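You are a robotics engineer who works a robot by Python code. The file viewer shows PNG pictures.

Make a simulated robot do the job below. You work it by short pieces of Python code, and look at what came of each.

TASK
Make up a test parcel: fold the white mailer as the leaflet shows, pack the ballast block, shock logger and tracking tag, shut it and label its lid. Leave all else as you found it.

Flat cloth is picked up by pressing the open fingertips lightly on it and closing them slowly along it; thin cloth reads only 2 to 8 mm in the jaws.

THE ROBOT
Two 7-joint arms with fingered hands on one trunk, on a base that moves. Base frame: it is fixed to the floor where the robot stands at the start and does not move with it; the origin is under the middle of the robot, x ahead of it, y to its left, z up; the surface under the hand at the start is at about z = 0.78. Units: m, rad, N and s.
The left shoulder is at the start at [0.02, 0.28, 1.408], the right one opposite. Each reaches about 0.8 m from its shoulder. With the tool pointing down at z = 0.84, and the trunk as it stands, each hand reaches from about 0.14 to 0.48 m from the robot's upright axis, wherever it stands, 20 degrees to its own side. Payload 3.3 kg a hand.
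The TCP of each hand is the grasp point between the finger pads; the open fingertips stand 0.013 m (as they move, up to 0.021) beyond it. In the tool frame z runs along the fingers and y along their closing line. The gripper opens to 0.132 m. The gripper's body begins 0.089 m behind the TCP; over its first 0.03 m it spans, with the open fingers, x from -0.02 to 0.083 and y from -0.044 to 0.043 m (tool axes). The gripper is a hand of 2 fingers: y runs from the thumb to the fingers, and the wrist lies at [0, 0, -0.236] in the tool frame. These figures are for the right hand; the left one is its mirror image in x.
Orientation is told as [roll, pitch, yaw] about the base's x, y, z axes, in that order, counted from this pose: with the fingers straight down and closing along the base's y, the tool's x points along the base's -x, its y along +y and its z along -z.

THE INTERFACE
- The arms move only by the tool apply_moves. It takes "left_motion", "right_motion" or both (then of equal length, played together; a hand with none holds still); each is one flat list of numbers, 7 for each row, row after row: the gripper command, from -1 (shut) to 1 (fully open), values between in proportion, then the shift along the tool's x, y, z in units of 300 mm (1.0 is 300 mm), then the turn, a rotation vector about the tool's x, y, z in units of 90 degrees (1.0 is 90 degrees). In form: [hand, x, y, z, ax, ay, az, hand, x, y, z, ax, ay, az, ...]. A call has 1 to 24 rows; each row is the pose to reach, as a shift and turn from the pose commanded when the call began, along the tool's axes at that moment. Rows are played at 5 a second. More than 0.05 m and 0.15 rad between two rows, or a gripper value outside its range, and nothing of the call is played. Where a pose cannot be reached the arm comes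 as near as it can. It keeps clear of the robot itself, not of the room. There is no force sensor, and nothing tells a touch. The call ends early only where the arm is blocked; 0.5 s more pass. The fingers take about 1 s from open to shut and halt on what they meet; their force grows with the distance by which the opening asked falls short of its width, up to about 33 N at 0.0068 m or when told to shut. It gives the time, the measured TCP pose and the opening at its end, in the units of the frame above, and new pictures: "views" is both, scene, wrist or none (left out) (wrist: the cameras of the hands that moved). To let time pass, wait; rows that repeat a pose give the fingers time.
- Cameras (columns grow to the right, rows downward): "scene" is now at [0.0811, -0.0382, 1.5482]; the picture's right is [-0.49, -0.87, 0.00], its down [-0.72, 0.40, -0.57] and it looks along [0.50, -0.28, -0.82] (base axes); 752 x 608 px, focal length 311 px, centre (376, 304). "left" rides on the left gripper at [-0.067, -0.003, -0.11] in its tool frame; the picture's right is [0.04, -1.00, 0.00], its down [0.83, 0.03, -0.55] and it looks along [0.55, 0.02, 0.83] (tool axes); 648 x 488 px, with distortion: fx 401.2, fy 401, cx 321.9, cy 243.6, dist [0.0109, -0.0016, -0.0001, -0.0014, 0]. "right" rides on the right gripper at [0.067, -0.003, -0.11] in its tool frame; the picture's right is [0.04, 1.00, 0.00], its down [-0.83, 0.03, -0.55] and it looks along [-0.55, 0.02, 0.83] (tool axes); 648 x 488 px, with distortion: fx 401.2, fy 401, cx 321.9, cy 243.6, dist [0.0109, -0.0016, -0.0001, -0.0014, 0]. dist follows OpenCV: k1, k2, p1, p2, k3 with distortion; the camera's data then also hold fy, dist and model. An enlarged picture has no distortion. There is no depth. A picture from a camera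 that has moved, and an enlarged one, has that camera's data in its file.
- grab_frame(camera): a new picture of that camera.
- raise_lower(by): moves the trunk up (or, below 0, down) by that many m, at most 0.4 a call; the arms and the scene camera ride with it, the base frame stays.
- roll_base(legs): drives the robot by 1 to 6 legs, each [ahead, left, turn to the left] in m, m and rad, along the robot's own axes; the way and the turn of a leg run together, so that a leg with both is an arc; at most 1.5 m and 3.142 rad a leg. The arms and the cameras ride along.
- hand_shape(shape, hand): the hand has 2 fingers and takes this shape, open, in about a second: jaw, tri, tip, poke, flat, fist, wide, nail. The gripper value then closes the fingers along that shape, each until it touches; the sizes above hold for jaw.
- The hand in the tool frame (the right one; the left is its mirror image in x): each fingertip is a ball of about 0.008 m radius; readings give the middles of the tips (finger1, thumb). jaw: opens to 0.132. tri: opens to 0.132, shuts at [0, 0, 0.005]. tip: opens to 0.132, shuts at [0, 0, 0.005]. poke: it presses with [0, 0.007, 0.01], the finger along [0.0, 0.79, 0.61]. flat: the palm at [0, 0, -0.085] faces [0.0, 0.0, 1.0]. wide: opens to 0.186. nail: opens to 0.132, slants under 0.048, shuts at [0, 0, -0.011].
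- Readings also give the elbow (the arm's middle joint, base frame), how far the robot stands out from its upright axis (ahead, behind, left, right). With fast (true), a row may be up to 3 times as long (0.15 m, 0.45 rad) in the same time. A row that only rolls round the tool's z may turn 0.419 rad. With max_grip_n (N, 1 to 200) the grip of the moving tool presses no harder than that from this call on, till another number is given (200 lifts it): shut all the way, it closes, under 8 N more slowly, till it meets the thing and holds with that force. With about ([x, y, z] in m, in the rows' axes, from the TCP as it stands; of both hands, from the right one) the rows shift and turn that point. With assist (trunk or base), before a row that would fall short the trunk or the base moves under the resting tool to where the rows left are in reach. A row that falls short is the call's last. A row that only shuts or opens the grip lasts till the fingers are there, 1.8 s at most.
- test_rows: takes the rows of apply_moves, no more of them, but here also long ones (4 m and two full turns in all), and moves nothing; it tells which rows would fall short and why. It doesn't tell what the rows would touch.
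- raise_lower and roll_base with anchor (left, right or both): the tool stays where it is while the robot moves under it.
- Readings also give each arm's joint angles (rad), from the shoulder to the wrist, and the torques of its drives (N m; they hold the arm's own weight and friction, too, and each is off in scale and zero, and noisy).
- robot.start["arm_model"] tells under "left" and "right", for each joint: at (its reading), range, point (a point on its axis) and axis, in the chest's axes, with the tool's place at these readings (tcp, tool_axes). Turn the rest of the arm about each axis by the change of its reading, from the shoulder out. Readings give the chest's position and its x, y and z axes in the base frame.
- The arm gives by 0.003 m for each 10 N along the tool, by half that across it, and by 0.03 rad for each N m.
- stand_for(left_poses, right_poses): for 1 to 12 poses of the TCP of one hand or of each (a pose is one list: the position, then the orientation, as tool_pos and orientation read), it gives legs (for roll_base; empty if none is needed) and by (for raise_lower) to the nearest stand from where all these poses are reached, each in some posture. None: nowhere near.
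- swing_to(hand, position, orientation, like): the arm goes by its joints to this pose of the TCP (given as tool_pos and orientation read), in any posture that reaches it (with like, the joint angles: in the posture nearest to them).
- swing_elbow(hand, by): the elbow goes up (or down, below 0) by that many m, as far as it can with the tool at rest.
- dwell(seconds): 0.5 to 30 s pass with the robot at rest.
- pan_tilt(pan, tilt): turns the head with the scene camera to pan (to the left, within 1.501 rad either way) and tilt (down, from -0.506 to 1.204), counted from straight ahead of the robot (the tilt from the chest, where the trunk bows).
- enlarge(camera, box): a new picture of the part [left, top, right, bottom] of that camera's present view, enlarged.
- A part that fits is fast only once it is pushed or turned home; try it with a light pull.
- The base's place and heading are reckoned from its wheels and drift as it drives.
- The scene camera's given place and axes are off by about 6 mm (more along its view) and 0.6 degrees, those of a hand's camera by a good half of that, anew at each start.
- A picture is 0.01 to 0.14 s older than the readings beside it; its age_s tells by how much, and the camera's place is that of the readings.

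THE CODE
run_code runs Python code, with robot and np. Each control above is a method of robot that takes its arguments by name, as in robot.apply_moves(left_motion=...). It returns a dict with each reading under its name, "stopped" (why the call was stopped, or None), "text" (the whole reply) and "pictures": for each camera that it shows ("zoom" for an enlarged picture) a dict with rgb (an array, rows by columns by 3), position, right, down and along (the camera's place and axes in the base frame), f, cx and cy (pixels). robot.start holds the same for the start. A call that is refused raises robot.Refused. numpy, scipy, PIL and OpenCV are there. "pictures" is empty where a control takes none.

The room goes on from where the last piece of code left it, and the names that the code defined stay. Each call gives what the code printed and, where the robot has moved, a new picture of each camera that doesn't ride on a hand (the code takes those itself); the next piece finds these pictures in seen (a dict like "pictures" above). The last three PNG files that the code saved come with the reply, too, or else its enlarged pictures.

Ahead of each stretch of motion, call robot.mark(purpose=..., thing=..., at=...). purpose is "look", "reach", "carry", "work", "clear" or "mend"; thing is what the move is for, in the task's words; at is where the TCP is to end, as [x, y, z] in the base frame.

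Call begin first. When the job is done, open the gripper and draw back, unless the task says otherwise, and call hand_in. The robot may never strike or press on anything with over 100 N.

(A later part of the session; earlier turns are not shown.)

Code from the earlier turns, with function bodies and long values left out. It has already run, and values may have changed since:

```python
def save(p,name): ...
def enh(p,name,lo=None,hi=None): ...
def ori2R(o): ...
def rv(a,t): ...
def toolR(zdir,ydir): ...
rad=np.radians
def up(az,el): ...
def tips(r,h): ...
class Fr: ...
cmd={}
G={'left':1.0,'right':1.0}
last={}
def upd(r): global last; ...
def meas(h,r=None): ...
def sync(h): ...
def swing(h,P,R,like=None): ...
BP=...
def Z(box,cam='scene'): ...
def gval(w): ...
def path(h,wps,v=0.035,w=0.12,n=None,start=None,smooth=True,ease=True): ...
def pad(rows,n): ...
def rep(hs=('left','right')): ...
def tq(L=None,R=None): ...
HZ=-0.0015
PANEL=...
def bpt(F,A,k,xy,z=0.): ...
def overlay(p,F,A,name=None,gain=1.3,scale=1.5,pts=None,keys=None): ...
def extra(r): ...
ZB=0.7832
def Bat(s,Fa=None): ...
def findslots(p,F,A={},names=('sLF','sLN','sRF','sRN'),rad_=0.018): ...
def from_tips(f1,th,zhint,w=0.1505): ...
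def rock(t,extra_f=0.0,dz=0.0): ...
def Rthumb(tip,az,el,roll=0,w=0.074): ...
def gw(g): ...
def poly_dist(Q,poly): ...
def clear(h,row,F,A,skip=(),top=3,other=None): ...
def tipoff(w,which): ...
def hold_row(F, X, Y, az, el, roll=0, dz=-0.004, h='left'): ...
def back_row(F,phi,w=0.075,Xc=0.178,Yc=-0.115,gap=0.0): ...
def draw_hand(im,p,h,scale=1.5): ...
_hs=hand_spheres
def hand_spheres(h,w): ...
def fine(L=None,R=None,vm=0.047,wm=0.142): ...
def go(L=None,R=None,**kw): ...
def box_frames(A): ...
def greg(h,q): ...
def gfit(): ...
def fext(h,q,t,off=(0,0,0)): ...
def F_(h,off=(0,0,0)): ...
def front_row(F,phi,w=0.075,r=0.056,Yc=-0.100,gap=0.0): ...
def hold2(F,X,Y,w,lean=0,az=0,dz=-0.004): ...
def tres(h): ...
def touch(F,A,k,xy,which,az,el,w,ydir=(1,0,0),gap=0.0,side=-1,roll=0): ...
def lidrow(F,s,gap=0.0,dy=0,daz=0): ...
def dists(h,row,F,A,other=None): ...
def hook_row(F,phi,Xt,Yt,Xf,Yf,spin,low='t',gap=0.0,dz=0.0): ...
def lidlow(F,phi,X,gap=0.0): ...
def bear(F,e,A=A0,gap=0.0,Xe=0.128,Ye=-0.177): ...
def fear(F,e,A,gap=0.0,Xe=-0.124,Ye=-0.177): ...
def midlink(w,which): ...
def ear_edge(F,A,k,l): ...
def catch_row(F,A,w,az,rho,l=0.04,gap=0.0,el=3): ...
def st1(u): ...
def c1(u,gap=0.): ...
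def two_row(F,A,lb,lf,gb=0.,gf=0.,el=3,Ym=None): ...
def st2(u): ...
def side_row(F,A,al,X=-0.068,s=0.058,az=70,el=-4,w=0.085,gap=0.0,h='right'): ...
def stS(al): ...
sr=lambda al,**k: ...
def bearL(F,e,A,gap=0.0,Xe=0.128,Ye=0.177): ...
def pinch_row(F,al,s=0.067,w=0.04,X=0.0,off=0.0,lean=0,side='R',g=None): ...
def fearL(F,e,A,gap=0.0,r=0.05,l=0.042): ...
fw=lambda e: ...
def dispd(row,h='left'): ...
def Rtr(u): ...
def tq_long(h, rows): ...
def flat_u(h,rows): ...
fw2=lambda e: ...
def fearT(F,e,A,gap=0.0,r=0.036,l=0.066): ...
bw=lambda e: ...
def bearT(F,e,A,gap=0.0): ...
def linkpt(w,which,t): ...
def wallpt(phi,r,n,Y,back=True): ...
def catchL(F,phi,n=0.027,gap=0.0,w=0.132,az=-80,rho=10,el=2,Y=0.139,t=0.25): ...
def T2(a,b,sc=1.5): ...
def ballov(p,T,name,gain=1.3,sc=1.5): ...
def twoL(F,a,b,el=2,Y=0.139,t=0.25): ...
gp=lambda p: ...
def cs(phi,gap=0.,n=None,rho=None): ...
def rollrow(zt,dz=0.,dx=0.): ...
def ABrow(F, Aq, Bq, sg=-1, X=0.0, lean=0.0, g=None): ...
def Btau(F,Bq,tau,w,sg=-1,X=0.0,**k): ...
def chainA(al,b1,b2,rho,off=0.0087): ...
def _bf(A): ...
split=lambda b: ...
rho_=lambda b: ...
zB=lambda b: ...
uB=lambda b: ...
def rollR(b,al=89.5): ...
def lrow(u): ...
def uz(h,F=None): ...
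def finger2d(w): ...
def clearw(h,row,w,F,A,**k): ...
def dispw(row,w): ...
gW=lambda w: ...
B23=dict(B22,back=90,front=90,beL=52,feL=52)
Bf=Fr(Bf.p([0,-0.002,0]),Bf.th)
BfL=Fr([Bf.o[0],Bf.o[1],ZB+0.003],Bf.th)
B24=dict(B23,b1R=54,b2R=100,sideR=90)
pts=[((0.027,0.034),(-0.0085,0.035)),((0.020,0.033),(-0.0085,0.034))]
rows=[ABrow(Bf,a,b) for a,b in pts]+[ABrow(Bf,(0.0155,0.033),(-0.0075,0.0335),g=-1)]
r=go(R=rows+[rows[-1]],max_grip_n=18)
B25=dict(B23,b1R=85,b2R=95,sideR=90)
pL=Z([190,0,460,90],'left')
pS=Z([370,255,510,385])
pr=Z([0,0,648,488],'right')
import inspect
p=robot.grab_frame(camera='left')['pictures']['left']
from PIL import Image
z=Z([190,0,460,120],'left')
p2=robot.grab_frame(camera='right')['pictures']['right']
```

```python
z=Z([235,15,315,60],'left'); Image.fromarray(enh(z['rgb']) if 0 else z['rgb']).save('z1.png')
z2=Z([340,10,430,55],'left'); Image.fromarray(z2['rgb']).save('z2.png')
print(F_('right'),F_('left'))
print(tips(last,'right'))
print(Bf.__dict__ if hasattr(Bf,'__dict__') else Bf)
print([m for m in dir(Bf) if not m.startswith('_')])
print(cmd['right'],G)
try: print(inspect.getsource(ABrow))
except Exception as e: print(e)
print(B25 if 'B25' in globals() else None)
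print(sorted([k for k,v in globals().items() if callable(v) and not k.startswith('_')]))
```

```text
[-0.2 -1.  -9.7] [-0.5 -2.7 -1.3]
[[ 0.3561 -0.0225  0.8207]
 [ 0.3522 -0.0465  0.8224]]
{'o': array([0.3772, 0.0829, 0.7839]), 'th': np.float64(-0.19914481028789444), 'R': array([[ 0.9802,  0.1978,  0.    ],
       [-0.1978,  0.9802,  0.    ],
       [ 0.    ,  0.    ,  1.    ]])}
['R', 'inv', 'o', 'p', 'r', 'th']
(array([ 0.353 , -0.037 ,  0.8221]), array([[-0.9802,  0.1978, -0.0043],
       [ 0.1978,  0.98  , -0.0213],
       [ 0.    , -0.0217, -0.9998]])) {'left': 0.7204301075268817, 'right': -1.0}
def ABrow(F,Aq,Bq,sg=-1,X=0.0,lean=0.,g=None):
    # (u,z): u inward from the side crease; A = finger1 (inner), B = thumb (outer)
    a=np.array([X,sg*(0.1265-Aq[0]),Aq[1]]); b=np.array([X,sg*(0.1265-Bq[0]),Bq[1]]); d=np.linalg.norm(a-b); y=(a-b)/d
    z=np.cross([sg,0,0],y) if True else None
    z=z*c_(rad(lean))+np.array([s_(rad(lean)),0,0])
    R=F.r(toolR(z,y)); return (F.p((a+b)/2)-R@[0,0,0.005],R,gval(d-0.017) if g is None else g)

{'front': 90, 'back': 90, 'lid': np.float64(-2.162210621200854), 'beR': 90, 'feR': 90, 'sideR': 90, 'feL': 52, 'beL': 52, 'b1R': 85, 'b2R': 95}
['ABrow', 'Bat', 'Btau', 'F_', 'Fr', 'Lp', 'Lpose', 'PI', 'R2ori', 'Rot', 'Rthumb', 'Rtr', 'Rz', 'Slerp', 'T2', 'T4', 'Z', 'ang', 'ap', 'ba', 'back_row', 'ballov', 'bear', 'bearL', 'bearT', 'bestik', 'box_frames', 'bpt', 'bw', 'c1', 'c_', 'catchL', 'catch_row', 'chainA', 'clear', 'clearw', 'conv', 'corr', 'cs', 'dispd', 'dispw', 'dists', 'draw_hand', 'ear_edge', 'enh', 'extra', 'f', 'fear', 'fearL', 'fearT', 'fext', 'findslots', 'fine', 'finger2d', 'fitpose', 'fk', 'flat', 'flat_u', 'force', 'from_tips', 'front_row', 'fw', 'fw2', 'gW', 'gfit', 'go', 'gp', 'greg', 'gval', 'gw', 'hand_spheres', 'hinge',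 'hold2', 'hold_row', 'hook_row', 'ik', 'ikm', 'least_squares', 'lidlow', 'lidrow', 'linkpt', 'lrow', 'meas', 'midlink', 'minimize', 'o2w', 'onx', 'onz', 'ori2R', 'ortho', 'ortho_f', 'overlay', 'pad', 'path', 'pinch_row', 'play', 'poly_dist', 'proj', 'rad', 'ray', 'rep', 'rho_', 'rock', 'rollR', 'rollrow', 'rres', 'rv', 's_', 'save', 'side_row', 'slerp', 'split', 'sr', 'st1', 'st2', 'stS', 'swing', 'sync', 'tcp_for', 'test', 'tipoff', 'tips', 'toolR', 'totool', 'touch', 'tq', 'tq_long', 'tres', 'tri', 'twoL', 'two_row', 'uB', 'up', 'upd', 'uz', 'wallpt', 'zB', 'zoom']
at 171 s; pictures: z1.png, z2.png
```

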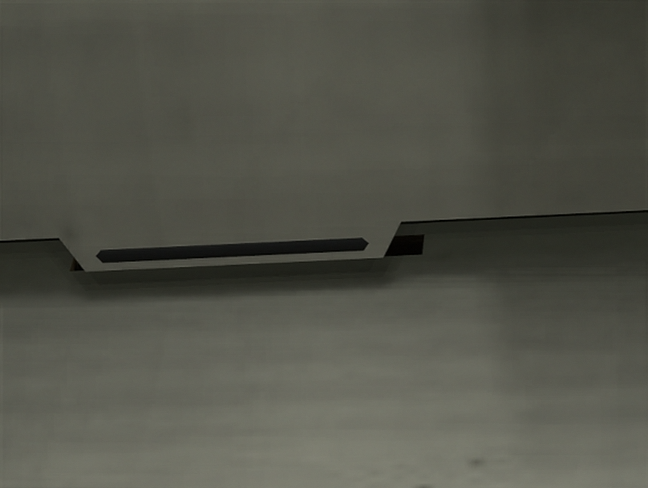

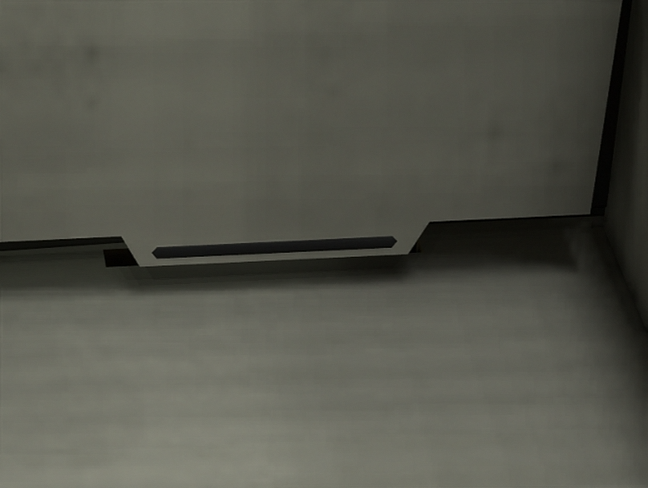

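```python
print(last['text'][:1500])
print(finger2d(0.008))
```

```text
time: 171.0
left_tool_pos: [0.4017, 0.1991, 0.8214]
left_orientation: [0.002, -1.297, -1.768]
left_width: 0.1667
left_shape: wide
left_fingertips: [[0.0008, 0.0868, -0.0031], [-0.0002, -0.0901, -0.0058]]
left_joint angles: [0.892, 0.682, -1.623, 1.183, -0.408, 0.927, 2.049]
left_joint torques: [10.2, 0.26, 3.33, 1.56, 0.37, 0.4, 0.07]
left_elbow: [0.2915, 0.5314, 1.0766]
right_tool_pos: [0.3544, -0.0334, 0.8238]
right_orientation: [-0.022, 0.002, -0.201]
right_width: 0.0178
right_shape: jaw
right_fingertips: [[0.0005, 0.0111, 0.0029], [-0.0005, -0.0132, 0.0017]]
right_joint angles: [1.555, 0.14, -1.983, 1.784, -1.19, -0.115, 1.751]
right_joint torques: [8.23, 0.27, 2.02, 0.5, -0.22, 0.07, -0.09]
right_elbow: [0.3393, -0.2092, 1.2119]
right joints allow a turn about the tool's z of: [1.222, -4.887]
trunk travel left (down, up): [-0.515, 0.245]
robot x, y, heading: [0.0451, 0.1118, -0.083]
stands out: [0.444, 0.3, 0.507, 0.354]
chest position: [0.0541, 0.1116, 1.2324]
chest axes: [[0.9965, -0.0811, -0.02], [0.0811, 0.9967, -0.0015], [0.02, -0.0001, 0.9998]]
head pan, tilt: [0.002, 1.098]
(array([ 0.03  , -0.0895]), array([ 0.0417, -0.0409]), array([ 0.0245, -0.0127]), array([0.0115, 0.005 ]))
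at 171 s; pictures: none, as the robot has not moved
```

```python
P0,R0=cmd['right']; c0=P0+R0@[0,0,0.005]
print(Bf.inv(c0), Bf.inv(meas('right')[0]))
def tl(th,dz):
    R=rv(Bf.R[:,0],-rad(th))@R0; c=c0+[0,0,dz]; return (c-R@[0,0,0.005],R,-1.0)
r_=tl(20,-0.004); print(Bf.R.T@r_[1], Bf.inv(r_[0]+r_[1]@[0,0.012,0.005]))
rows=[tl(5,-0.001),tl(10,-0.002),tl(15,-0.003),tl(20,-0.004)]
robot.mark(purpose='work',thing='right inner wall of the mailer',at=list(rows[-1][0]))
go(R=rows)
print(F_('right'),F_('left'),last['right_width'],Bf.inv(tips(last,'right')))
z=Z([230,0,440,70],'left'); Image.fromarray(z['rgb']).save('z1.png')
p2=robot.grab_frame(camera='right')['pictures']['right']
Image.fromarray(p2['rgb']).save('r.png')
```

```text
[-0.     -0.1225  0.0333] [ 0.0007 -0.1185  0.0399]
[[-1.     -0.      0.    ]
 [ 0.      0.932  -0.3624]
 [-0.     -0.3624 -0.932 ]] [ 0.     -0.1113  0.0249]
right RB [ 0.3198 -0.1162  0.8204] err mm [0.5 4.9 2.6] rot [-0.023 -0.065 -0.191] w 0.0156 
   q [1.592, -0.284, -2.192, 1.382, -1.314, 0.195, 1.77] tau [6.94, 0.32, 0.76, -1.07, -0.11, -0.37, -0.03] tips [[-0.0003, 0.0077, 0.0024], [0.0002, -0.0162, 0.0037]]
t 172.2 chest [0.0531, 0.1116, 1.234]
[  1.3  -3.6 -13.2] [ 0.3 -2.3 -2.1] 0.0156 [[ 0.0017 -0.1097  0.0315]
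 [-0.0036 -0.1318  0.039 ]]
at 172 s; pictures: scene, z1.png, r.png
```

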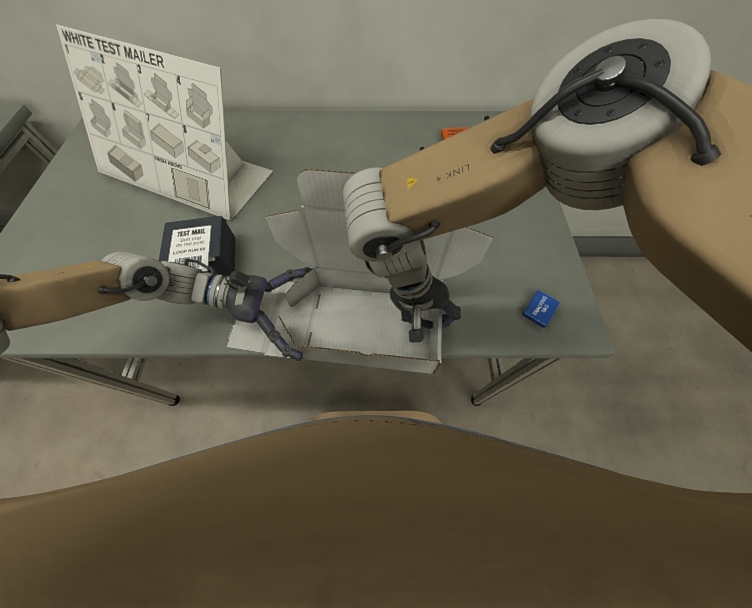

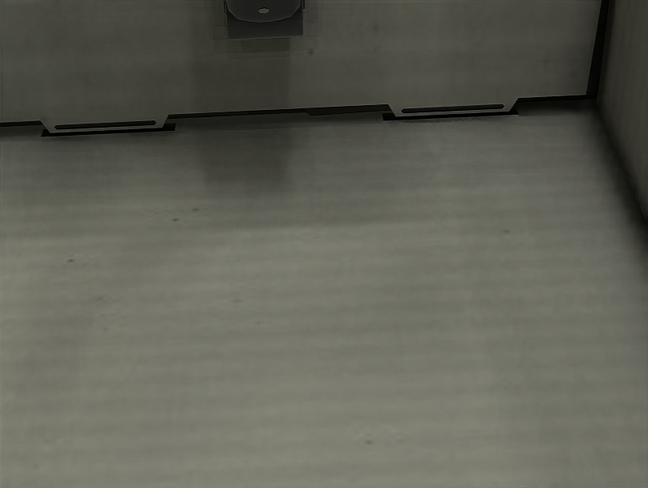

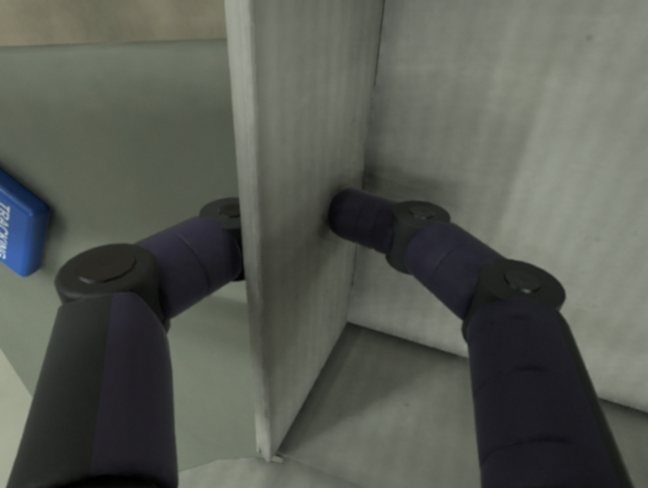

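```python
print(last['text'][:1500])
z=Z([235,0,315,45],'left'); Image.fromarray(z['rgb']).save('z1.png')
z2=Z([340,0,440,45],'left'); Image.fromarray(z2['rgb']).save('z2.png')
z3=Z([370,250,500,390],'scene'); Image.fromarray(z3['rgb']).save('z3.png')
```

```text
time: 172.2
left_tool_pos: [0.4008, 0.1992, 0.8222]
left_orientation: [0.0, -1.297, -1.768]
left_width: 0.1667
left_shape: wide
left_fingertips: [[0.0008, 0.0868, -0.0031], [-0.0002, -0.0901, -0.0058]]
left_joint angles: [0.89, 0.674, -1.627, 1.169, -0.408, 0.93, 2.049]
left_joint torques: [10.21, 1.53, 3.48, 1.77, 0.41, 0.09, 0.05]
left_elbow: [0.2905, 0.5315, 1.0769]
right_tool_pos: [0.3542, -0.0305, 0.8204]
right_orientation: [-0.364, 0.002, -0.204]
right_width: 0.0156
right_shape: jaw
right_fingertips: [[-0.0003, 0.0077, 0.0024], [0.0002, -0.0162, 0.0037]]
right_joint angles: [1.592, -0.284, -2.192, 1.382, -1.314, 0.195, 1.77]
right_joint torques: [6.94, 0.32, 0.76, -1.07, -0.11, -0.37, -0.03]
right_elbow: [0.3289, -0.0917, 1.2187]
right joints allow a turn about the tool's z of: [1.222, -0.175]
trunk travel left (down, up): [-0.515, 0.245]
robot x, y, heading: [0.0451, 0.1118, -0.083]
stands out: [0.444, 0.3, 0.505, 0.342]
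chest position: [0.0531, 0.1116, 1.234]
chest axes: [[0.9965, -0.0813, -0.0191], [0.0812, 0.9967, -0.0023], [0.0192, 0.0008, 0.9998]]
head pan, tilt: [0.002, 1.098]
at 172 s; pictures: z1.png, z2.png, z3.png
```

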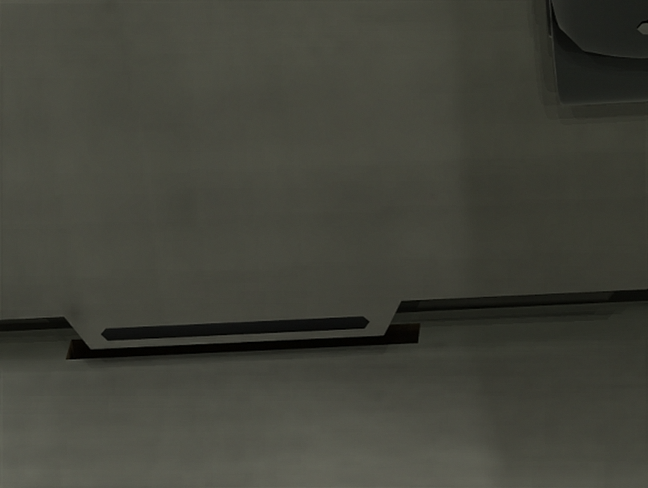

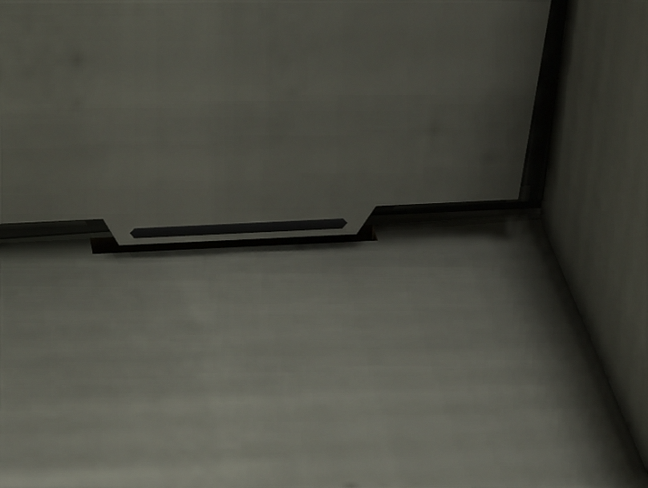

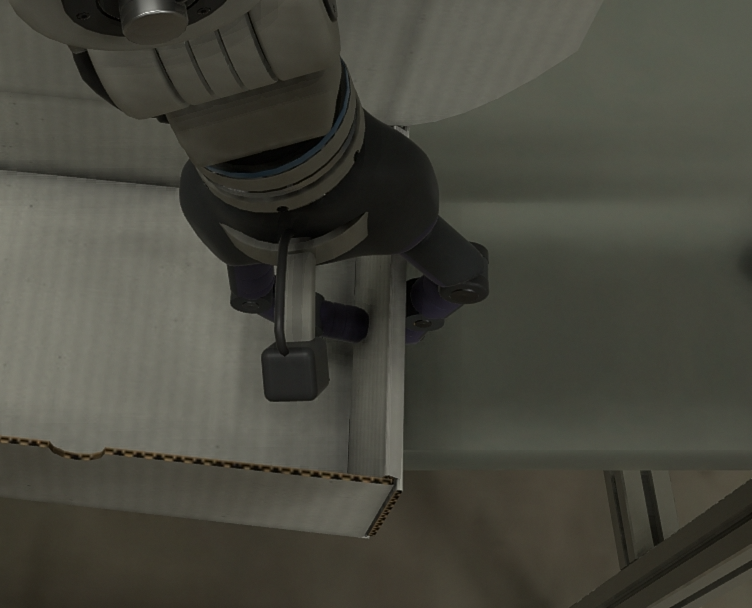

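```python
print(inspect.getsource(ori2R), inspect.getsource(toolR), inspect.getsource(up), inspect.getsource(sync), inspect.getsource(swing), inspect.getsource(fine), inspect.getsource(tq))
Rpin=R0.copy(); cpin=c0.copy()
R0=np.diag([-1.,1,-1])
rep()
import re
fn=[k for k,v in globals().items() if inspect.isfunction(v)]
used={}
for k in fn:
    for n in globals()[k].__code__.co_names:
        if n in globals() and not callable(globals()[n]) and not inspect.ismodule(globals()[n]): used.setdefault(n,[]).append(k)
print({k:v[:3] for k,v in used.items()})
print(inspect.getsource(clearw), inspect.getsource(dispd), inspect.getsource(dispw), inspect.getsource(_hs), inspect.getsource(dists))
```

```text
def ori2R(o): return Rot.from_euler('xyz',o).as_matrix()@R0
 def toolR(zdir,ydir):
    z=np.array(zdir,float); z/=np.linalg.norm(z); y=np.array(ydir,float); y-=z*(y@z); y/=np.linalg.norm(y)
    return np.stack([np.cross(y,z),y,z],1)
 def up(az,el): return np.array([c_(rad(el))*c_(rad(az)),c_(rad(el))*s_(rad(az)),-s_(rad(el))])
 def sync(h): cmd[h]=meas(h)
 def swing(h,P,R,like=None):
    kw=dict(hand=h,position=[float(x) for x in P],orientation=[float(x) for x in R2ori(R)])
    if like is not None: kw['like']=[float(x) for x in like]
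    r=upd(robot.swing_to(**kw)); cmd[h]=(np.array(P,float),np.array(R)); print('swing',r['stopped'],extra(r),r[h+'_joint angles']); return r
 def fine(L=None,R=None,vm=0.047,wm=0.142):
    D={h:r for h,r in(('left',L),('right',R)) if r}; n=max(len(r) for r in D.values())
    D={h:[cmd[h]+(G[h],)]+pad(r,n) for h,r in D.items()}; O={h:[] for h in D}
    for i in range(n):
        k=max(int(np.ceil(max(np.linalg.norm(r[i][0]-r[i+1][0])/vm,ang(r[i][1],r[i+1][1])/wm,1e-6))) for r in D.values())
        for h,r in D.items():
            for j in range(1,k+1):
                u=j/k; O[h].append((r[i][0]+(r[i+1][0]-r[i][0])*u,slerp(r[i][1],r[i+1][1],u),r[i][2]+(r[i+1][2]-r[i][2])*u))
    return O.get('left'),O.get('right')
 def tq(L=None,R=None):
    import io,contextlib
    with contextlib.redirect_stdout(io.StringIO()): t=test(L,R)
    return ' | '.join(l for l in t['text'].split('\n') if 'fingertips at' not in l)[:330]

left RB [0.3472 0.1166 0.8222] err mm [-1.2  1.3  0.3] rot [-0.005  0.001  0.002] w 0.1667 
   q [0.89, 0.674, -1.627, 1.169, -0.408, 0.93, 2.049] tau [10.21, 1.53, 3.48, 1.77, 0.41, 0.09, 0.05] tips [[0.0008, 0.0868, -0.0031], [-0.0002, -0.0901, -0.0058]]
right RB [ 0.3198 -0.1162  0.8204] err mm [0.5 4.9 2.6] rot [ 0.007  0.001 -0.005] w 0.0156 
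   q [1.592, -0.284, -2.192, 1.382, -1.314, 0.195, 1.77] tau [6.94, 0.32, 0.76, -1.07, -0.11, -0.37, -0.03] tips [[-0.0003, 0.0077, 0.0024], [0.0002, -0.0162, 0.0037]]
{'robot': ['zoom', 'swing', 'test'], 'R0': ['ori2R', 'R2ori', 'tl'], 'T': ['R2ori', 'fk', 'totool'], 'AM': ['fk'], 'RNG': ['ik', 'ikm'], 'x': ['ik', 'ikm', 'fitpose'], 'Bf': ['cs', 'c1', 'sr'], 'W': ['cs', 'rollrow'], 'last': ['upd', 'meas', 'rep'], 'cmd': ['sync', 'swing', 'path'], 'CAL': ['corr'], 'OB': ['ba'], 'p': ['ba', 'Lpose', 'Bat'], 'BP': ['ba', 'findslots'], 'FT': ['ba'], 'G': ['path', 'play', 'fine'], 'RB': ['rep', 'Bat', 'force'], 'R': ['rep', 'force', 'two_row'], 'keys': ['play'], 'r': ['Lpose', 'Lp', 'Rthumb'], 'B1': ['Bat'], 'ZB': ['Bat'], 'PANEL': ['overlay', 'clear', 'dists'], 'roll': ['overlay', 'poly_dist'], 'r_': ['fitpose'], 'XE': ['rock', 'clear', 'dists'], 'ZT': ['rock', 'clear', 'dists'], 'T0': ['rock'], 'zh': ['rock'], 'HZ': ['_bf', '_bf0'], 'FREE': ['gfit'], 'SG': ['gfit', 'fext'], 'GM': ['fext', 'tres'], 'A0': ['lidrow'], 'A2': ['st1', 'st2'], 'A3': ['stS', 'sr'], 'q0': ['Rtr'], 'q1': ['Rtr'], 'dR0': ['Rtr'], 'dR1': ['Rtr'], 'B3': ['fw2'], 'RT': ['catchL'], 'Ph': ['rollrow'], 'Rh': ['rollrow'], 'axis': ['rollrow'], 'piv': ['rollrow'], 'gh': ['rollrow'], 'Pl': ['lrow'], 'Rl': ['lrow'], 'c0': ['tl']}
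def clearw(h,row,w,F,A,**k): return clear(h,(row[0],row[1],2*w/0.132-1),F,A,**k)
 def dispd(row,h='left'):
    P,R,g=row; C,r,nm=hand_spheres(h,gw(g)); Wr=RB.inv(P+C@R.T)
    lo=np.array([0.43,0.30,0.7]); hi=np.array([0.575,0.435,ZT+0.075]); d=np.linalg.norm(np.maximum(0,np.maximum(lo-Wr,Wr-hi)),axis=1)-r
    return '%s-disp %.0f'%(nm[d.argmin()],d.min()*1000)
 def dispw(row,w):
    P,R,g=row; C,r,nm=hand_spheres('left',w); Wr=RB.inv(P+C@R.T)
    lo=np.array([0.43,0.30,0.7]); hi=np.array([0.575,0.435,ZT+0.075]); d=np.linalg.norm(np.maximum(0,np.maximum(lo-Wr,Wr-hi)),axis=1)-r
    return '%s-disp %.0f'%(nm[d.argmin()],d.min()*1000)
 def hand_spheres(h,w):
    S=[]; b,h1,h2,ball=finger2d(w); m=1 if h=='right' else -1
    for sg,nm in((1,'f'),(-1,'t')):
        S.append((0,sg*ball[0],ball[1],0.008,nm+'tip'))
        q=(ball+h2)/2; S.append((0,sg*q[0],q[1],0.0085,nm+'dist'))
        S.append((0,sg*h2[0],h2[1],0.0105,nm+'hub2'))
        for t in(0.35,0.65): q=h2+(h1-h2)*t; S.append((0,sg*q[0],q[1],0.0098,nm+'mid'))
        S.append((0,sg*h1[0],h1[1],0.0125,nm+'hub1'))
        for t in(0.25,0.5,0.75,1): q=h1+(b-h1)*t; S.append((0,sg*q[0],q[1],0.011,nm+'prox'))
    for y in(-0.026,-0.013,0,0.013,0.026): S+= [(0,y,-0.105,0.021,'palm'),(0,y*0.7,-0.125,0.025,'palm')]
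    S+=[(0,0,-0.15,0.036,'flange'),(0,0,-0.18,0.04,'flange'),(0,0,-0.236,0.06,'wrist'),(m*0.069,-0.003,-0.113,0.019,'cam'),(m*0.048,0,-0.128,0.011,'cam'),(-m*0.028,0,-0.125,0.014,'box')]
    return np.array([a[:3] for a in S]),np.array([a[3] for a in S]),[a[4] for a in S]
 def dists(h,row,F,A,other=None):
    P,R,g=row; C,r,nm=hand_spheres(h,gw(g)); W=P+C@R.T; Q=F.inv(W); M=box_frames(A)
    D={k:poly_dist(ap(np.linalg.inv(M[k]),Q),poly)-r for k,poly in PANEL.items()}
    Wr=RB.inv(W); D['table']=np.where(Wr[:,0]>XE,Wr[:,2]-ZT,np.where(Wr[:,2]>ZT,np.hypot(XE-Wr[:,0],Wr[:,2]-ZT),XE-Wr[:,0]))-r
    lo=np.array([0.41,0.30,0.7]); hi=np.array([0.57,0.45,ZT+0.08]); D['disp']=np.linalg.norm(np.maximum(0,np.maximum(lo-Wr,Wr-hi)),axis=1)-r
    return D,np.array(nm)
at 172 s; pictures: none, as the robot has not moved
```

```python
B26=dict(B25,b1R=55,b2R=125)
M=box_frames(B26); print([ (k,PANEL[k].min(0),PANEL[k].max(0)) for k in ('b1R','b2R')] if isinstance(PANEL['b1R'],np.ndarray) else (PANEL['b1R'],PANEL['b2R']))
for k,Y in (('b1R',-0.2),('b1R',-0.207),('b2R',-0.207),('b2R',-0.277)):
    print(k,Y,[Bf.inv(bpt(Bf,B26,k,(0,Y),o)).round(4) for o in (0,-0.003)])
def pressT(F,sg,el,w,z,u=0.004,X=0.0,az=None,yd=1):
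    R=F.r(toolR(up(90*sg if az is None else az,el),[yd,0,0])); return (F.p([X,sg*(0.1265-u),z])-R@[0,0,0.005],R,gval(w))
def tlR(th,dz=-0.004):
    R=rv(Bf.R[:,0],-rad(th))@Rpin; c=cpin+[0,0,dz]; return (c-R@[0,0,0.005],R,-1.0)
for th in (0,-10,-20):
    rr=tlR(th); rr=(rr[0]+Bf.R@[0,0.004,0.002],rr[1],gval(0.008))
    for el in (16,25,35,45):
        for w in (0.05,0.07):
            l=pressT(Bf,-1,el,w,0.086,X=-0.002)
            print(th,el,w,clear('left',l,Bf,B26,skip=('ftip','ttip'),top=4,other=rr))
```

```text
Traceback (most recent call last):
  File "code146", line 2, in <module>
    M=box_frames(B26); print([ (k,PANEL[k].min(0),PANEL[k].max(0)) for k in ('b1R','b2R')] if isinstance(PANEL['b1R'],np.ndarray) else (PANEL['b1R'],PANEL['b2R']))
                                                                                                         ~~~~~^^^^^^^
KeyError: 'b1R'
at 172 s; pictures: none, as the robot has not moved
```

```python
print({k:(np.array(v).min(0),np.array(v).max(0)) for k,v in PANEL.items()}); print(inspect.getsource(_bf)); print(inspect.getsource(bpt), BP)
def pressT(F,sg,el,w,z,u=0.004,X=0.0,az=None,yd=1):
    R=F.r(toolR(up(90*sg if az is None else az,el),[yd,0,0])); return (F.p([X,sg*(0.1265-u),z])-R@[0,0,0.005],R,gval(w))
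def tlR(th,dz=-0.004):
    R=rv(Bf.R[:,0],-rad(th))@Rpin; c=cpin+[0,0,dz]; return (c-R@[0,0,0.005],R,-1.0)
for th in (0,-10,-20):
    rr=tlR(th); rr=(rr[0]+Bf.R@[0,0.004,0.002],rr[1],gval(0.008))
    for el in (16,25,35,45):
        for w in (0.05,0.07):
            l=pressT(Bf,-1,el,w,0.086,X=-0.002)
            print(th,el,w,clear('left',l,Bf,B26,skip=('ftip','ttip'),top=4,other=rr))
```

```text
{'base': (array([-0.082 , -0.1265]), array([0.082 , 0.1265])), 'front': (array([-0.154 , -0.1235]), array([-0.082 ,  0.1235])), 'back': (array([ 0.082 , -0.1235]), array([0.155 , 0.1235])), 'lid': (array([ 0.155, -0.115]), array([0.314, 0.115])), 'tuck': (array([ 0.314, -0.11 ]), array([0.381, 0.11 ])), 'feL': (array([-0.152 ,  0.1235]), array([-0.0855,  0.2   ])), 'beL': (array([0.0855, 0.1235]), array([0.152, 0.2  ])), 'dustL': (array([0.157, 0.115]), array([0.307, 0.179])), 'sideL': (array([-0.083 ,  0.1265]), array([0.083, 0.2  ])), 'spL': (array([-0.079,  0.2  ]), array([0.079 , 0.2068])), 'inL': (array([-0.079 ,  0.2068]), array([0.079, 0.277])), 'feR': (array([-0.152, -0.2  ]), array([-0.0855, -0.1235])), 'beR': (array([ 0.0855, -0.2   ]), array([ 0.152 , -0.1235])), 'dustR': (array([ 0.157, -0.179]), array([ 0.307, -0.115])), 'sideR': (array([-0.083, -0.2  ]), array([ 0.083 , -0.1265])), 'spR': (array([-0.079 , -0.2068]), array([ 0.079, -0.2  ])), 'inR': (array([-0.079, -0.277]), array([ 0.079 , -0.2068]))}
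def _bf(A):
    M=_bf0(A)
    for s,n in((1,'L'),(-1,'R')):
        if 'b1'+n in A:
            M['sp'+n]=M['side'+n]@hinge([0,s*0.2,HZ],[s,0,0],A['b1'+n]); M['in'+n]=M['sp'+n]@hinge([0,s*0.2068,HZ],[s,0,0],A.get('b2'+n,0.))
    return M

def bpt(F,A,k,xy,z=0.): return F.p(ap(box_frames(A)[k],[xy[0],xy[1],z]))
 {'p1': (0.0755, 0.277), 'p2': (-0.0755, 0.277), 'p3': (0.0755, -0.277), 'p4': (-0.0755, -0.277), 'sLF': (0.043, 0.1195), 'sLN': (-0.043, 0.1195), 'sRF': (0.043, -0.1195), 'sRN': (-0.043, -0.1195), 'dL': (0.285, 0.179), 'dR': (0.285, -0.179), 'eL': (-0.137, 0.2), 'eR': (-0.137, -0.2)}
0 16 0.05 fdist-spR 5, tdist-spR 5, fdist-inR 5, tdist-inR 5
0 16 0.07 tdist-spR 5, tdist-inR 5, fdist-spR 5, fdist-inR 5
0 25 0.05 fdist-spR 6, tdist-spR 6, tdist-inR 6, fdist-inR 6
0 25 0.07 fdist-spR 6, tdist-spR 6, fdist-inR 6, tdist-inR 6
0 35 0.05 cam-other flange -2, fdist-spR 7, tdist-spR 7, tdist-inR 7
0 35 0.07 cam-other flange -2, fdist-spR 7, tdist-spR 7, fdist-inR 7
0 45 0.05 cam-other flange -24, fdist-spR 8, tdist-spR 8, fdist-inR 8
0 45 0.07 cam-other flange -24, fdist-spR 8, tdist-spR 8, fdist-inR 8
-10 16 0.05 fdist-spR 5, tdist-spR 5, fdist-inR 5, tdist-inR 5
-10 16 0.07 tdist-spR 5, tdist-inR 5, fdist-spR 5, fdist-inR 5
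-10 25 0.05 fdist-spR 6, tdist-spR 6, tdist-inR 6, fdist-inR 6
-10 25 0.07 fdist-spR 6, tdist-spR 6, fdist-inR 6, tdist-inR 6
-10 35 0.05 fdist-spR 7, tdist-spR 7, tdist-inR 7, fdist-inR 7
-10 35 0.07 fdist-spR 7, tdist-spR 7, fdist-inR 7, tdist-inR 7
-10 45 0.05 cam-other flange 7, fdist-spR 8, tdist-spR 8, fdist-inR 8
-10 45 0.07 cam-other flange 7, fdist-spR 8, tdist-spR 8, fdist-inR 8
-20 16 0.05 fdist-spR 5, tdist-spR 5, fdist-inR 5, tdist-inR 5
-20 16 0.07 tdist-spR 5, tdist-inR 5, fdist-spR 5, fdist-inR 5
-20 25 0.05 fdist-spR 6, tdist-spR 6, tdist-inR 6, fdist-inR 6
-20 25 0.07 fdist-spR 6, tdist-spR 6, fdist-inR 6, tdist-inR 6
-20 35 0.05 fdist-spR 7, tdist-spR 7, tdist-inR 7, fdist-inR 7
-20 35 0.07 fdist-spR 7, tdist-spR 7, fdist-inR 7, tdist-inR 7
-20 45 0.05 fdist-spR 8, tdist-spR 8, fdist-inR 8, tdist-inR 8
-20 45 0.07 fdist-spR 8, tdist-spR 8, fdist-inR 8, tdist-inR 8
at 172 s; pictures: none, as the robot has not moved
```

```python
Pl0,Rl0=cmd['left']
r1=[(Pl0+Bf.R@[0,0.003,0],Rl0,1.0),(Pl0+Bf.R@[0,0.02,0.003],Rl0,1.0),(Pl0+Bf.R@[0,0.045,0.008],Rl0,1.0),(Pl0+Bf.R@[0,0.06,0.012],Rl0,1.0)]
for r_1 in r1: print(clearw('left',r_1,0.186,Bf,B26), '|',dispw(r_1,0.186),'|', clearw('left',r_1,0.132,Bf,B26))
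```

```text
thub2-feL 9, tdist-feL 10, tdist-front 10 | wrist-disp 11 | thub2-feL -11, fhub2-beL -9, fdist-beL -6
ttip-feL 22, ttip-front 22, thub2-feL 23 | wrist-disp 11 | ttip-feL -8, ftip-beL -7, tdist-feL -2
box-inL 41, ttip-feL 42, thub2-feL 42 | wrist-disp 12 | ttip-feL 11, ftip-beL 13, tdist-feL 18
box-table 47, thub2-sideL 48, thub2-spL 48 | wrist-disp 13 | ttip-feL 23, ftip-beL 25, tdist-feL 29
at 172 s; pictures: none, as the robot has not moved
```

```python
robot.mark(purpose='clear',thing='front and back walls of the mailer',at=list(r1[-1][0]))
go(L=r1)
upd(robot.hand_shape(shape='jaw',hand='left')); G['left']=1.0
print(last['left_width'],F_('right'),F_('left'),last['right_width'])
p=robot.grab_frame(camera='left')['pictures']['left']; overlay(p,BfL,B26,'l.png')
z=Z([230,0,440,90],'left'); Image.fromarray(z['rgb']).save('z1.png')
```

```text
left RB [0.354  0.1764 0.8329] err mm [-1.4  1.5 -1. ] rot [-0.002  0.001  0.005] w 0.1848 
   q [0.946, 0.757, -1.672, 1.105, -0.459, 1.08, 1.995] tau [11.35, 2.29, 3.62, 0.88, 0.45, 0.87, 0.0] tips [[0.0003, 0.1014, -0.0131], [0.0, -0.1013, -0.0152]]
t 173.5 chest [0.0532, 0.1115, 1.2339]
0.1311 [  1.6  -2.2 -12.6] [-0.3  0.1  1.3] 0.016
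at 174 s; pictures: scene, l.png, z1.png
```

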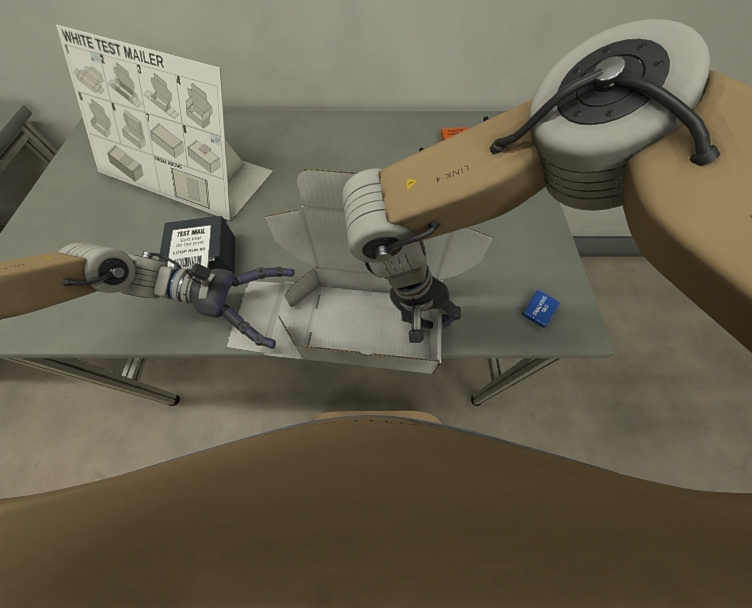

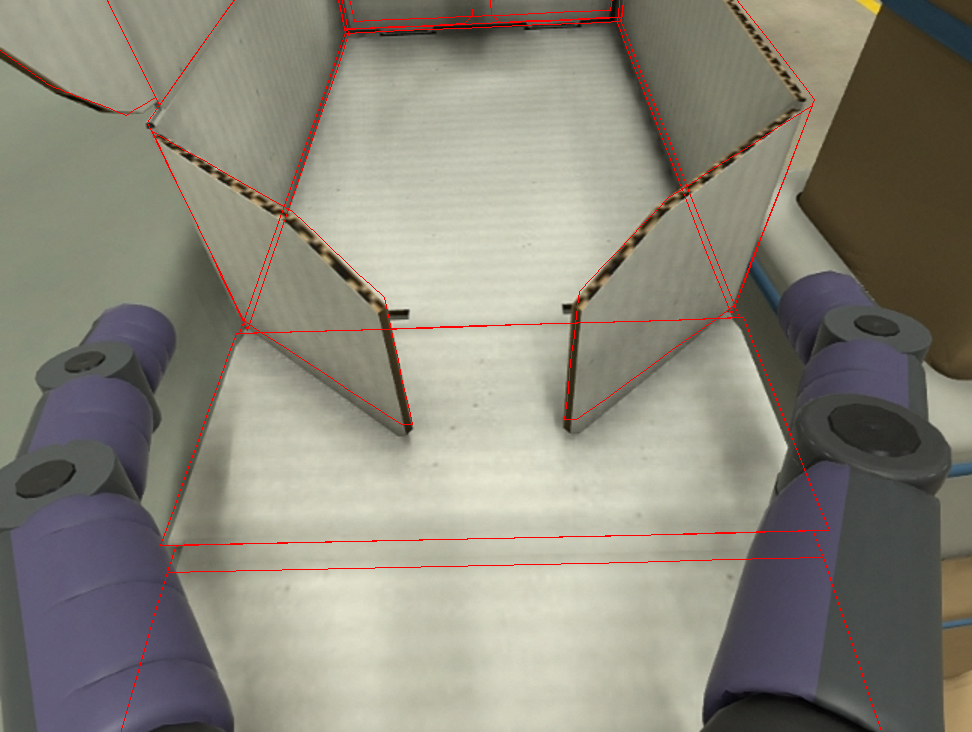

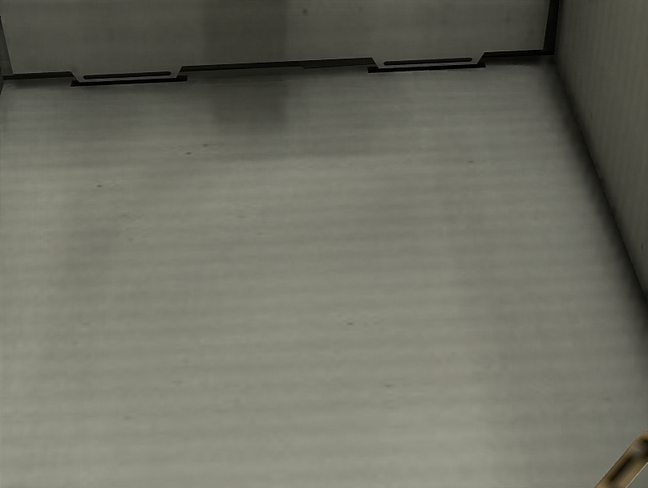

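```python
wp=[pressT(Bf,-1,20,0.08,0.095,u=0.1265+0.17,X=-0.004),pressT(Bf,-1,26,0.065,0.112,u=0.1265+0.11,X=-0.006),pressT(Bf,-1,30,0.065,0.108,u=0.03,X=-0.003),pressT(Bf,-1,30,0.065,0.1,u=0.005,X=-0.002)]
Lr=path('left',wp,v=0.04)
Rr=path('right',[tlR(-8,-0.001)],n=6); Rr=pad(Rr,len(Lr))
for l,r_1 in zip(Lr,Rr): print(Bf.inv(l[0]).round(3),clear('left',l,Bf,B26,other=(r_1[0]+Bf.R@[0,0.004,0.002],r_1[1],gval(0.008))),'|',dispd(l))
print(tq(*fine(Lr,Rr)))
```

```text
[-0.     0.177  0.063] ftip-beL 19, ttip-feL 19, fdist-beL 26 | wrist-disp 27
[-0.003  0.17   0.085] ftip-beL 13, ttip-feL 15, fdist-beL 21 | palm-disp 50
[-0.005  0.15   0.102] fmid-dustL 24, ttip-feL 25, fhub1-dustL 25 | flange-disp 75
[-0.005  0.117  0.111] fhub1-dustL 19, fmid-dustL 24, fprox-dustL 27 | flange-disp 98
[-0.006  0.081  0.114] fhub1-dustL 19, fhub1-lid 20, fmid-lid 25 | wrist-disp 111
[-0.005  0.044  0.113] fhub1-lid 19, fmid-lid 24, fprox-lid 27 | wrist-disp 121
[-0.004  0.008  0.112] fhub1-lid 18, fmid-lid 23, fprox-lid 26 | wrist-disp 139
[-0.004 -0.029  0.112] fhub1-lid 18, fmid-lid 23, fprox-lid 26 | wrist-disp 161
[-0.003 -0.065  0.11 ] fhub1-lid 17, fmid-lid 22, ftip-other fprox 23 | wrist-disp 187
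[-0.003 -0.101  0.107] fhub1-lid 16, ftip-other fprox 21, fmid-lid 21 | wrist-disp 214
[-0.002 -0.117  0.102] ftip-spR 15, ttip-spR 15, ftip-inR 15 | wrist-disp 224
every row is in reach
at 174 s; pictures: scene
```

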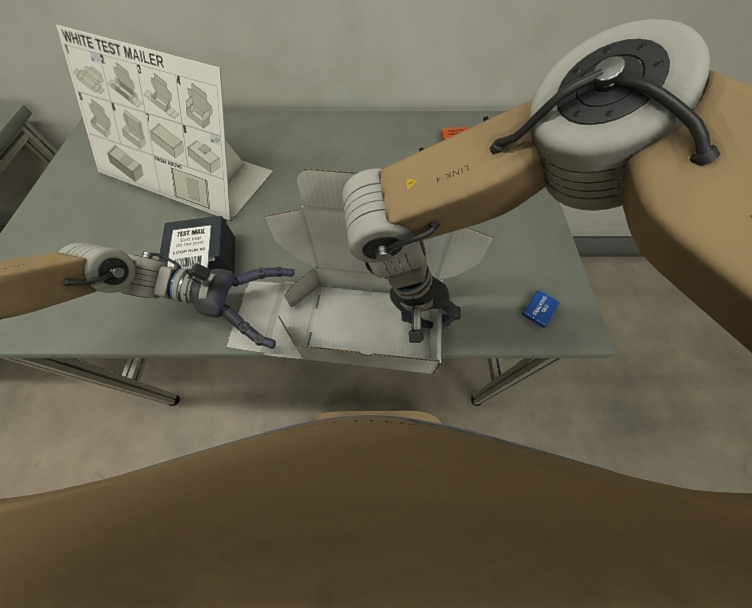

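```python
robot.mark(purpose='reach',thing='top of the right inner wall of the mailer',at=list(Lr[-1][0]))
go(L=Lr,R=Rr)
print(F_('right'),F_('left'),Bf.inv(tips(last,'right')),Bf.inv(tips(last,'left')))
p=robot.grab_frame(camera='left')['pictures']['left']; overlay(p,BfL,B26,'l.png')
p2=robot.grab_frame(camera='right')['pictures']['right']; overlay(p2,Bf,B26,'r.png')
```

```text
left RB [ 0.3155 -0.1161  0.8868] err mm [-2.2  1.2  0.4] rot [-0.006  0.001 -0.002] w 0.0652 
   q [1.038, 0.272, -1.567, 1.566, -0.499, 0.072, 2.471] tau [11.38, -2.26, 5.7, 2.81, 1.09, 0.61, 0.01] tips [[-0.0006, 0.0399, 0.0055], [-0.0004, -0.0416, 0.0038]]
right RB [ 0.3203 -0.1223  0.8233] err mm [1.3 1.2 2.2] rot [ 0.003  0.002 -0.006] w 0.0116 
   q [1.613, 0.255, -2.101, 1.899, -0.942, -0.157, 1.707] tau [8.67, -0.5, 2.76, 0.5, 0.19, 0.03, -0.07] tips [[0.0, 0.0101, 0.0039], [0.0001, -0.0107, 0.0018]]
t 177.7 chest [0.0541, 0.1088, 1.2341]
[ 0.   1.  -8.1] [-0.5  0.3  1.8] [[ 0.0012 -0.1112  0.0367]
 [ 0.001  -0.1321  0.0363]] [[ 0.0355 -0.1213  0.1007]
 [-0.046  -0.1196  0.1014]]
at 178 s; pictures: scene, l.png, r.png
```

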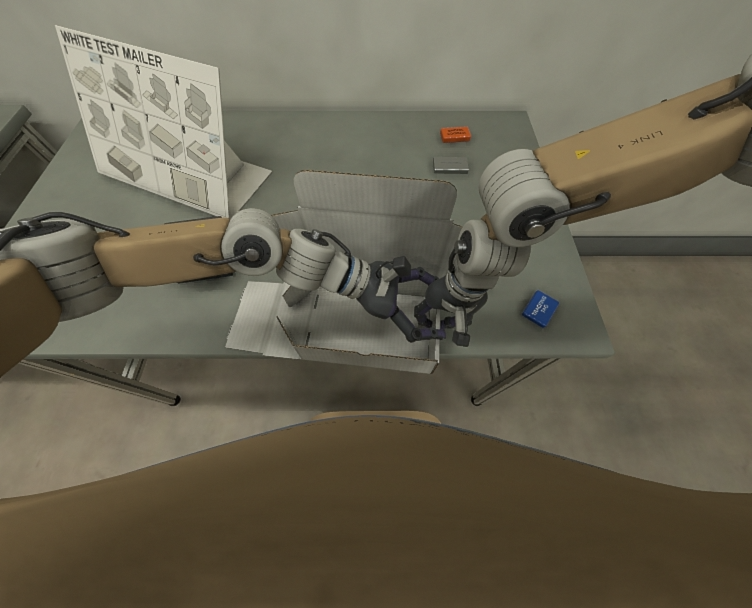

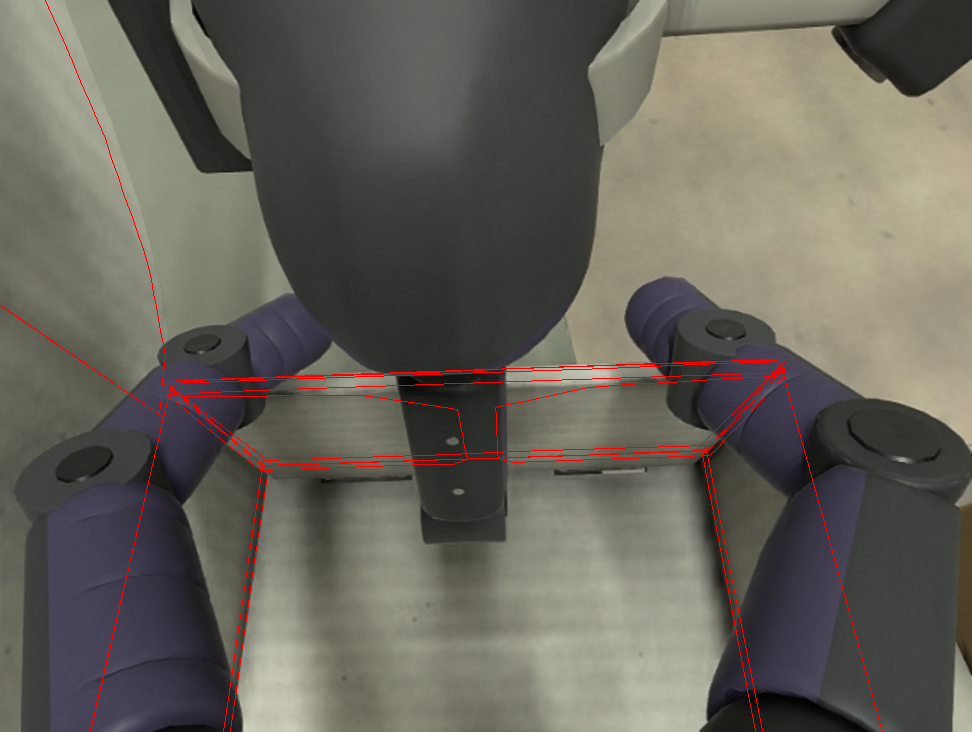

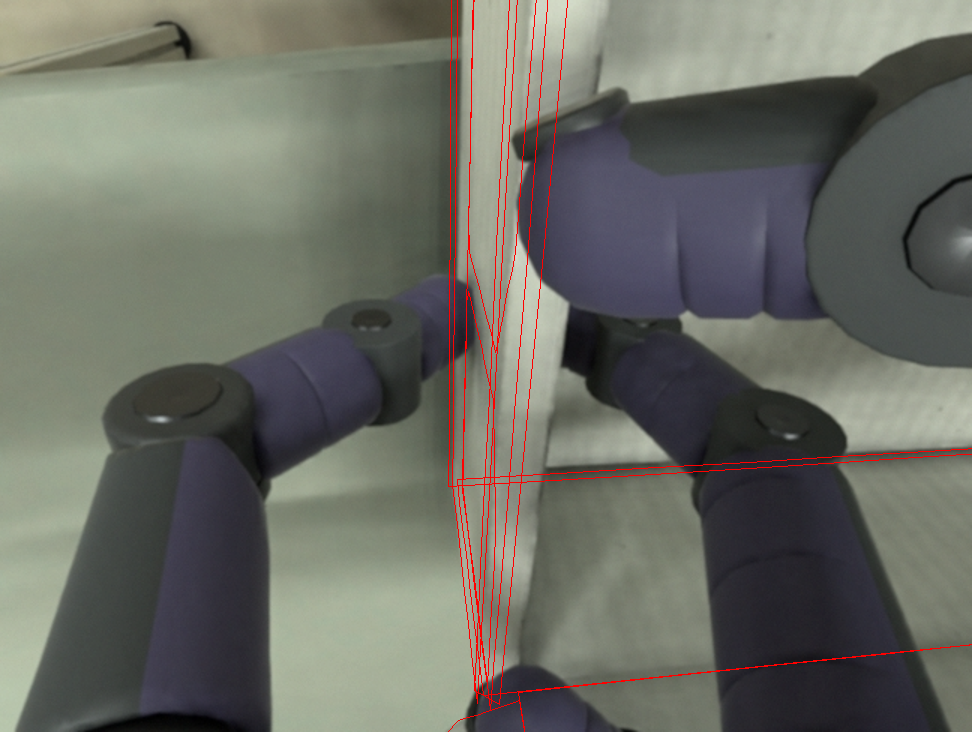

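```python
z=Z([190,270,460,350],'left'); Image.fromarray(z['rgb']).save('z0.png')
Lr=[pressT(Bf,-1,30,0.065,zz,u=0.005,X=0.001) for zz in (0.093,0.087,0.083,0.080)]
robot.mark(purpose='work',thing='top of the right inner wall of the mailer',at=list(Lr[-1][0]))
go(L=Lr)
print(F_('right'),F_('left'),Bf.inv(tips(last,'right')),Bf.inv(tips(last,'left')))
z=Z([190,240,460,360],'left'); Image.fromarray(z['rgb']).save('z1.png')
p2=robot.grab_frame(camera='right')['pictures']['right']; Image.fromarray(p2['rgb']).save('r.png')
```

```text
left RB [ 0.3208 -0.1179  0.8683] err mm [ 0.  -0.2  1.9] rot [-0.009  0.002 -0.003] w 0.0652 
   q [1.011, 0.251, -1.581, 1.489, -0.48, 0.11, 2.421] tau [10.35, -1.04, 3.82, 1.75, 0.34, -0.11, -0.05] tips [[-0.0006, 0.0399, 0.0055], [-0.0004, -0.0416, 0.0038]]
t 178.9 chest [0.0538, 0.1088, 1.2342]
[-0.2  1.  -8.7] [ 0.3  0.1 -2.7] [[ 0.0012 -0.1111  0.0367]
 [ 0.0009 -0.132   0.0363]] [[ 0.0409 -0.1225  0.0822]
 [-0.0405 -0.1207  0.0829]]
at 179 s; pictures: scene, z0.png, z1.png, r.png
```

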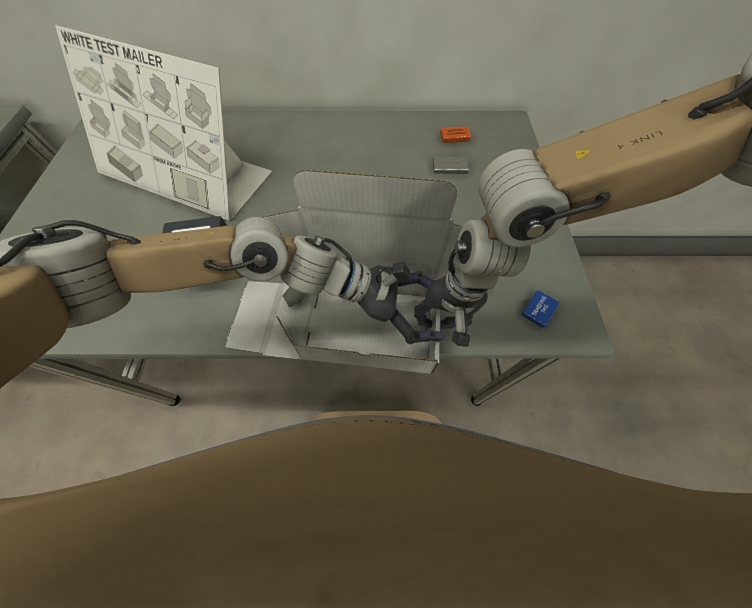

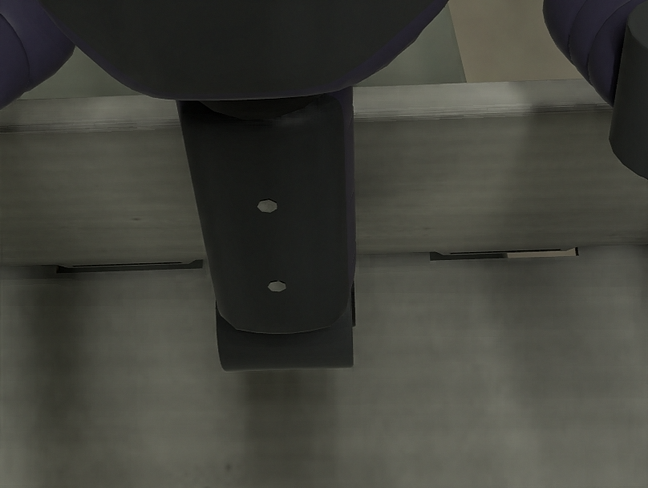

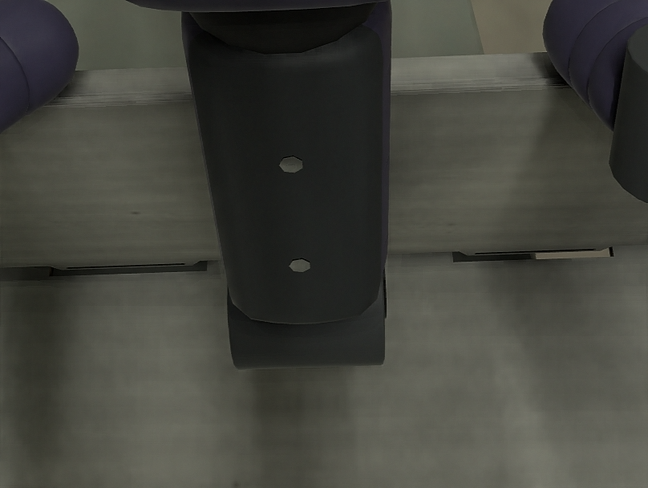

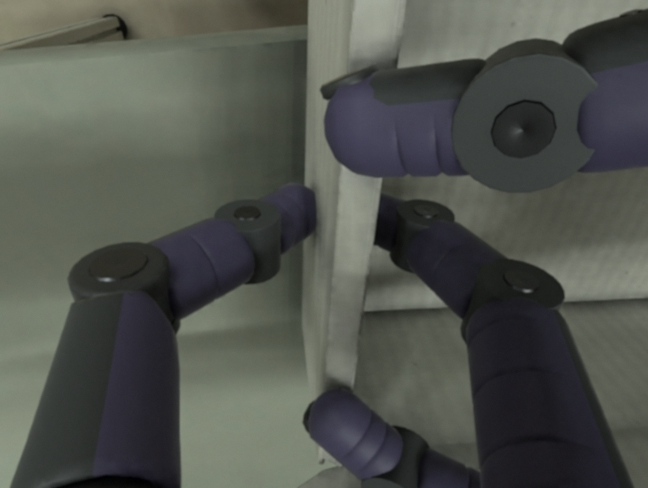

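```python
z=Z([365,325,455,370],'left'); save(enh(z['rgb']),'z0.png') if 0 else Image.fromarray(np.clip(z['rgb'].astype(float)*1.7,0,255).astype('uint8')).save('z0.png')
z=Z([200,330,290,375],'left'); Image.fromarray(np.clip(z['rgb'].astype(float)*2.2,0,255).astype('uint8')).save('z1.png')
z=Z([280,350,400,488],'right'); Image.fromarray(z['rgb']).save('z2.png')
print(HZ)
```

```text
-0.0015
at 179 s; pictures: z0.png, z1.png, z2.png
```

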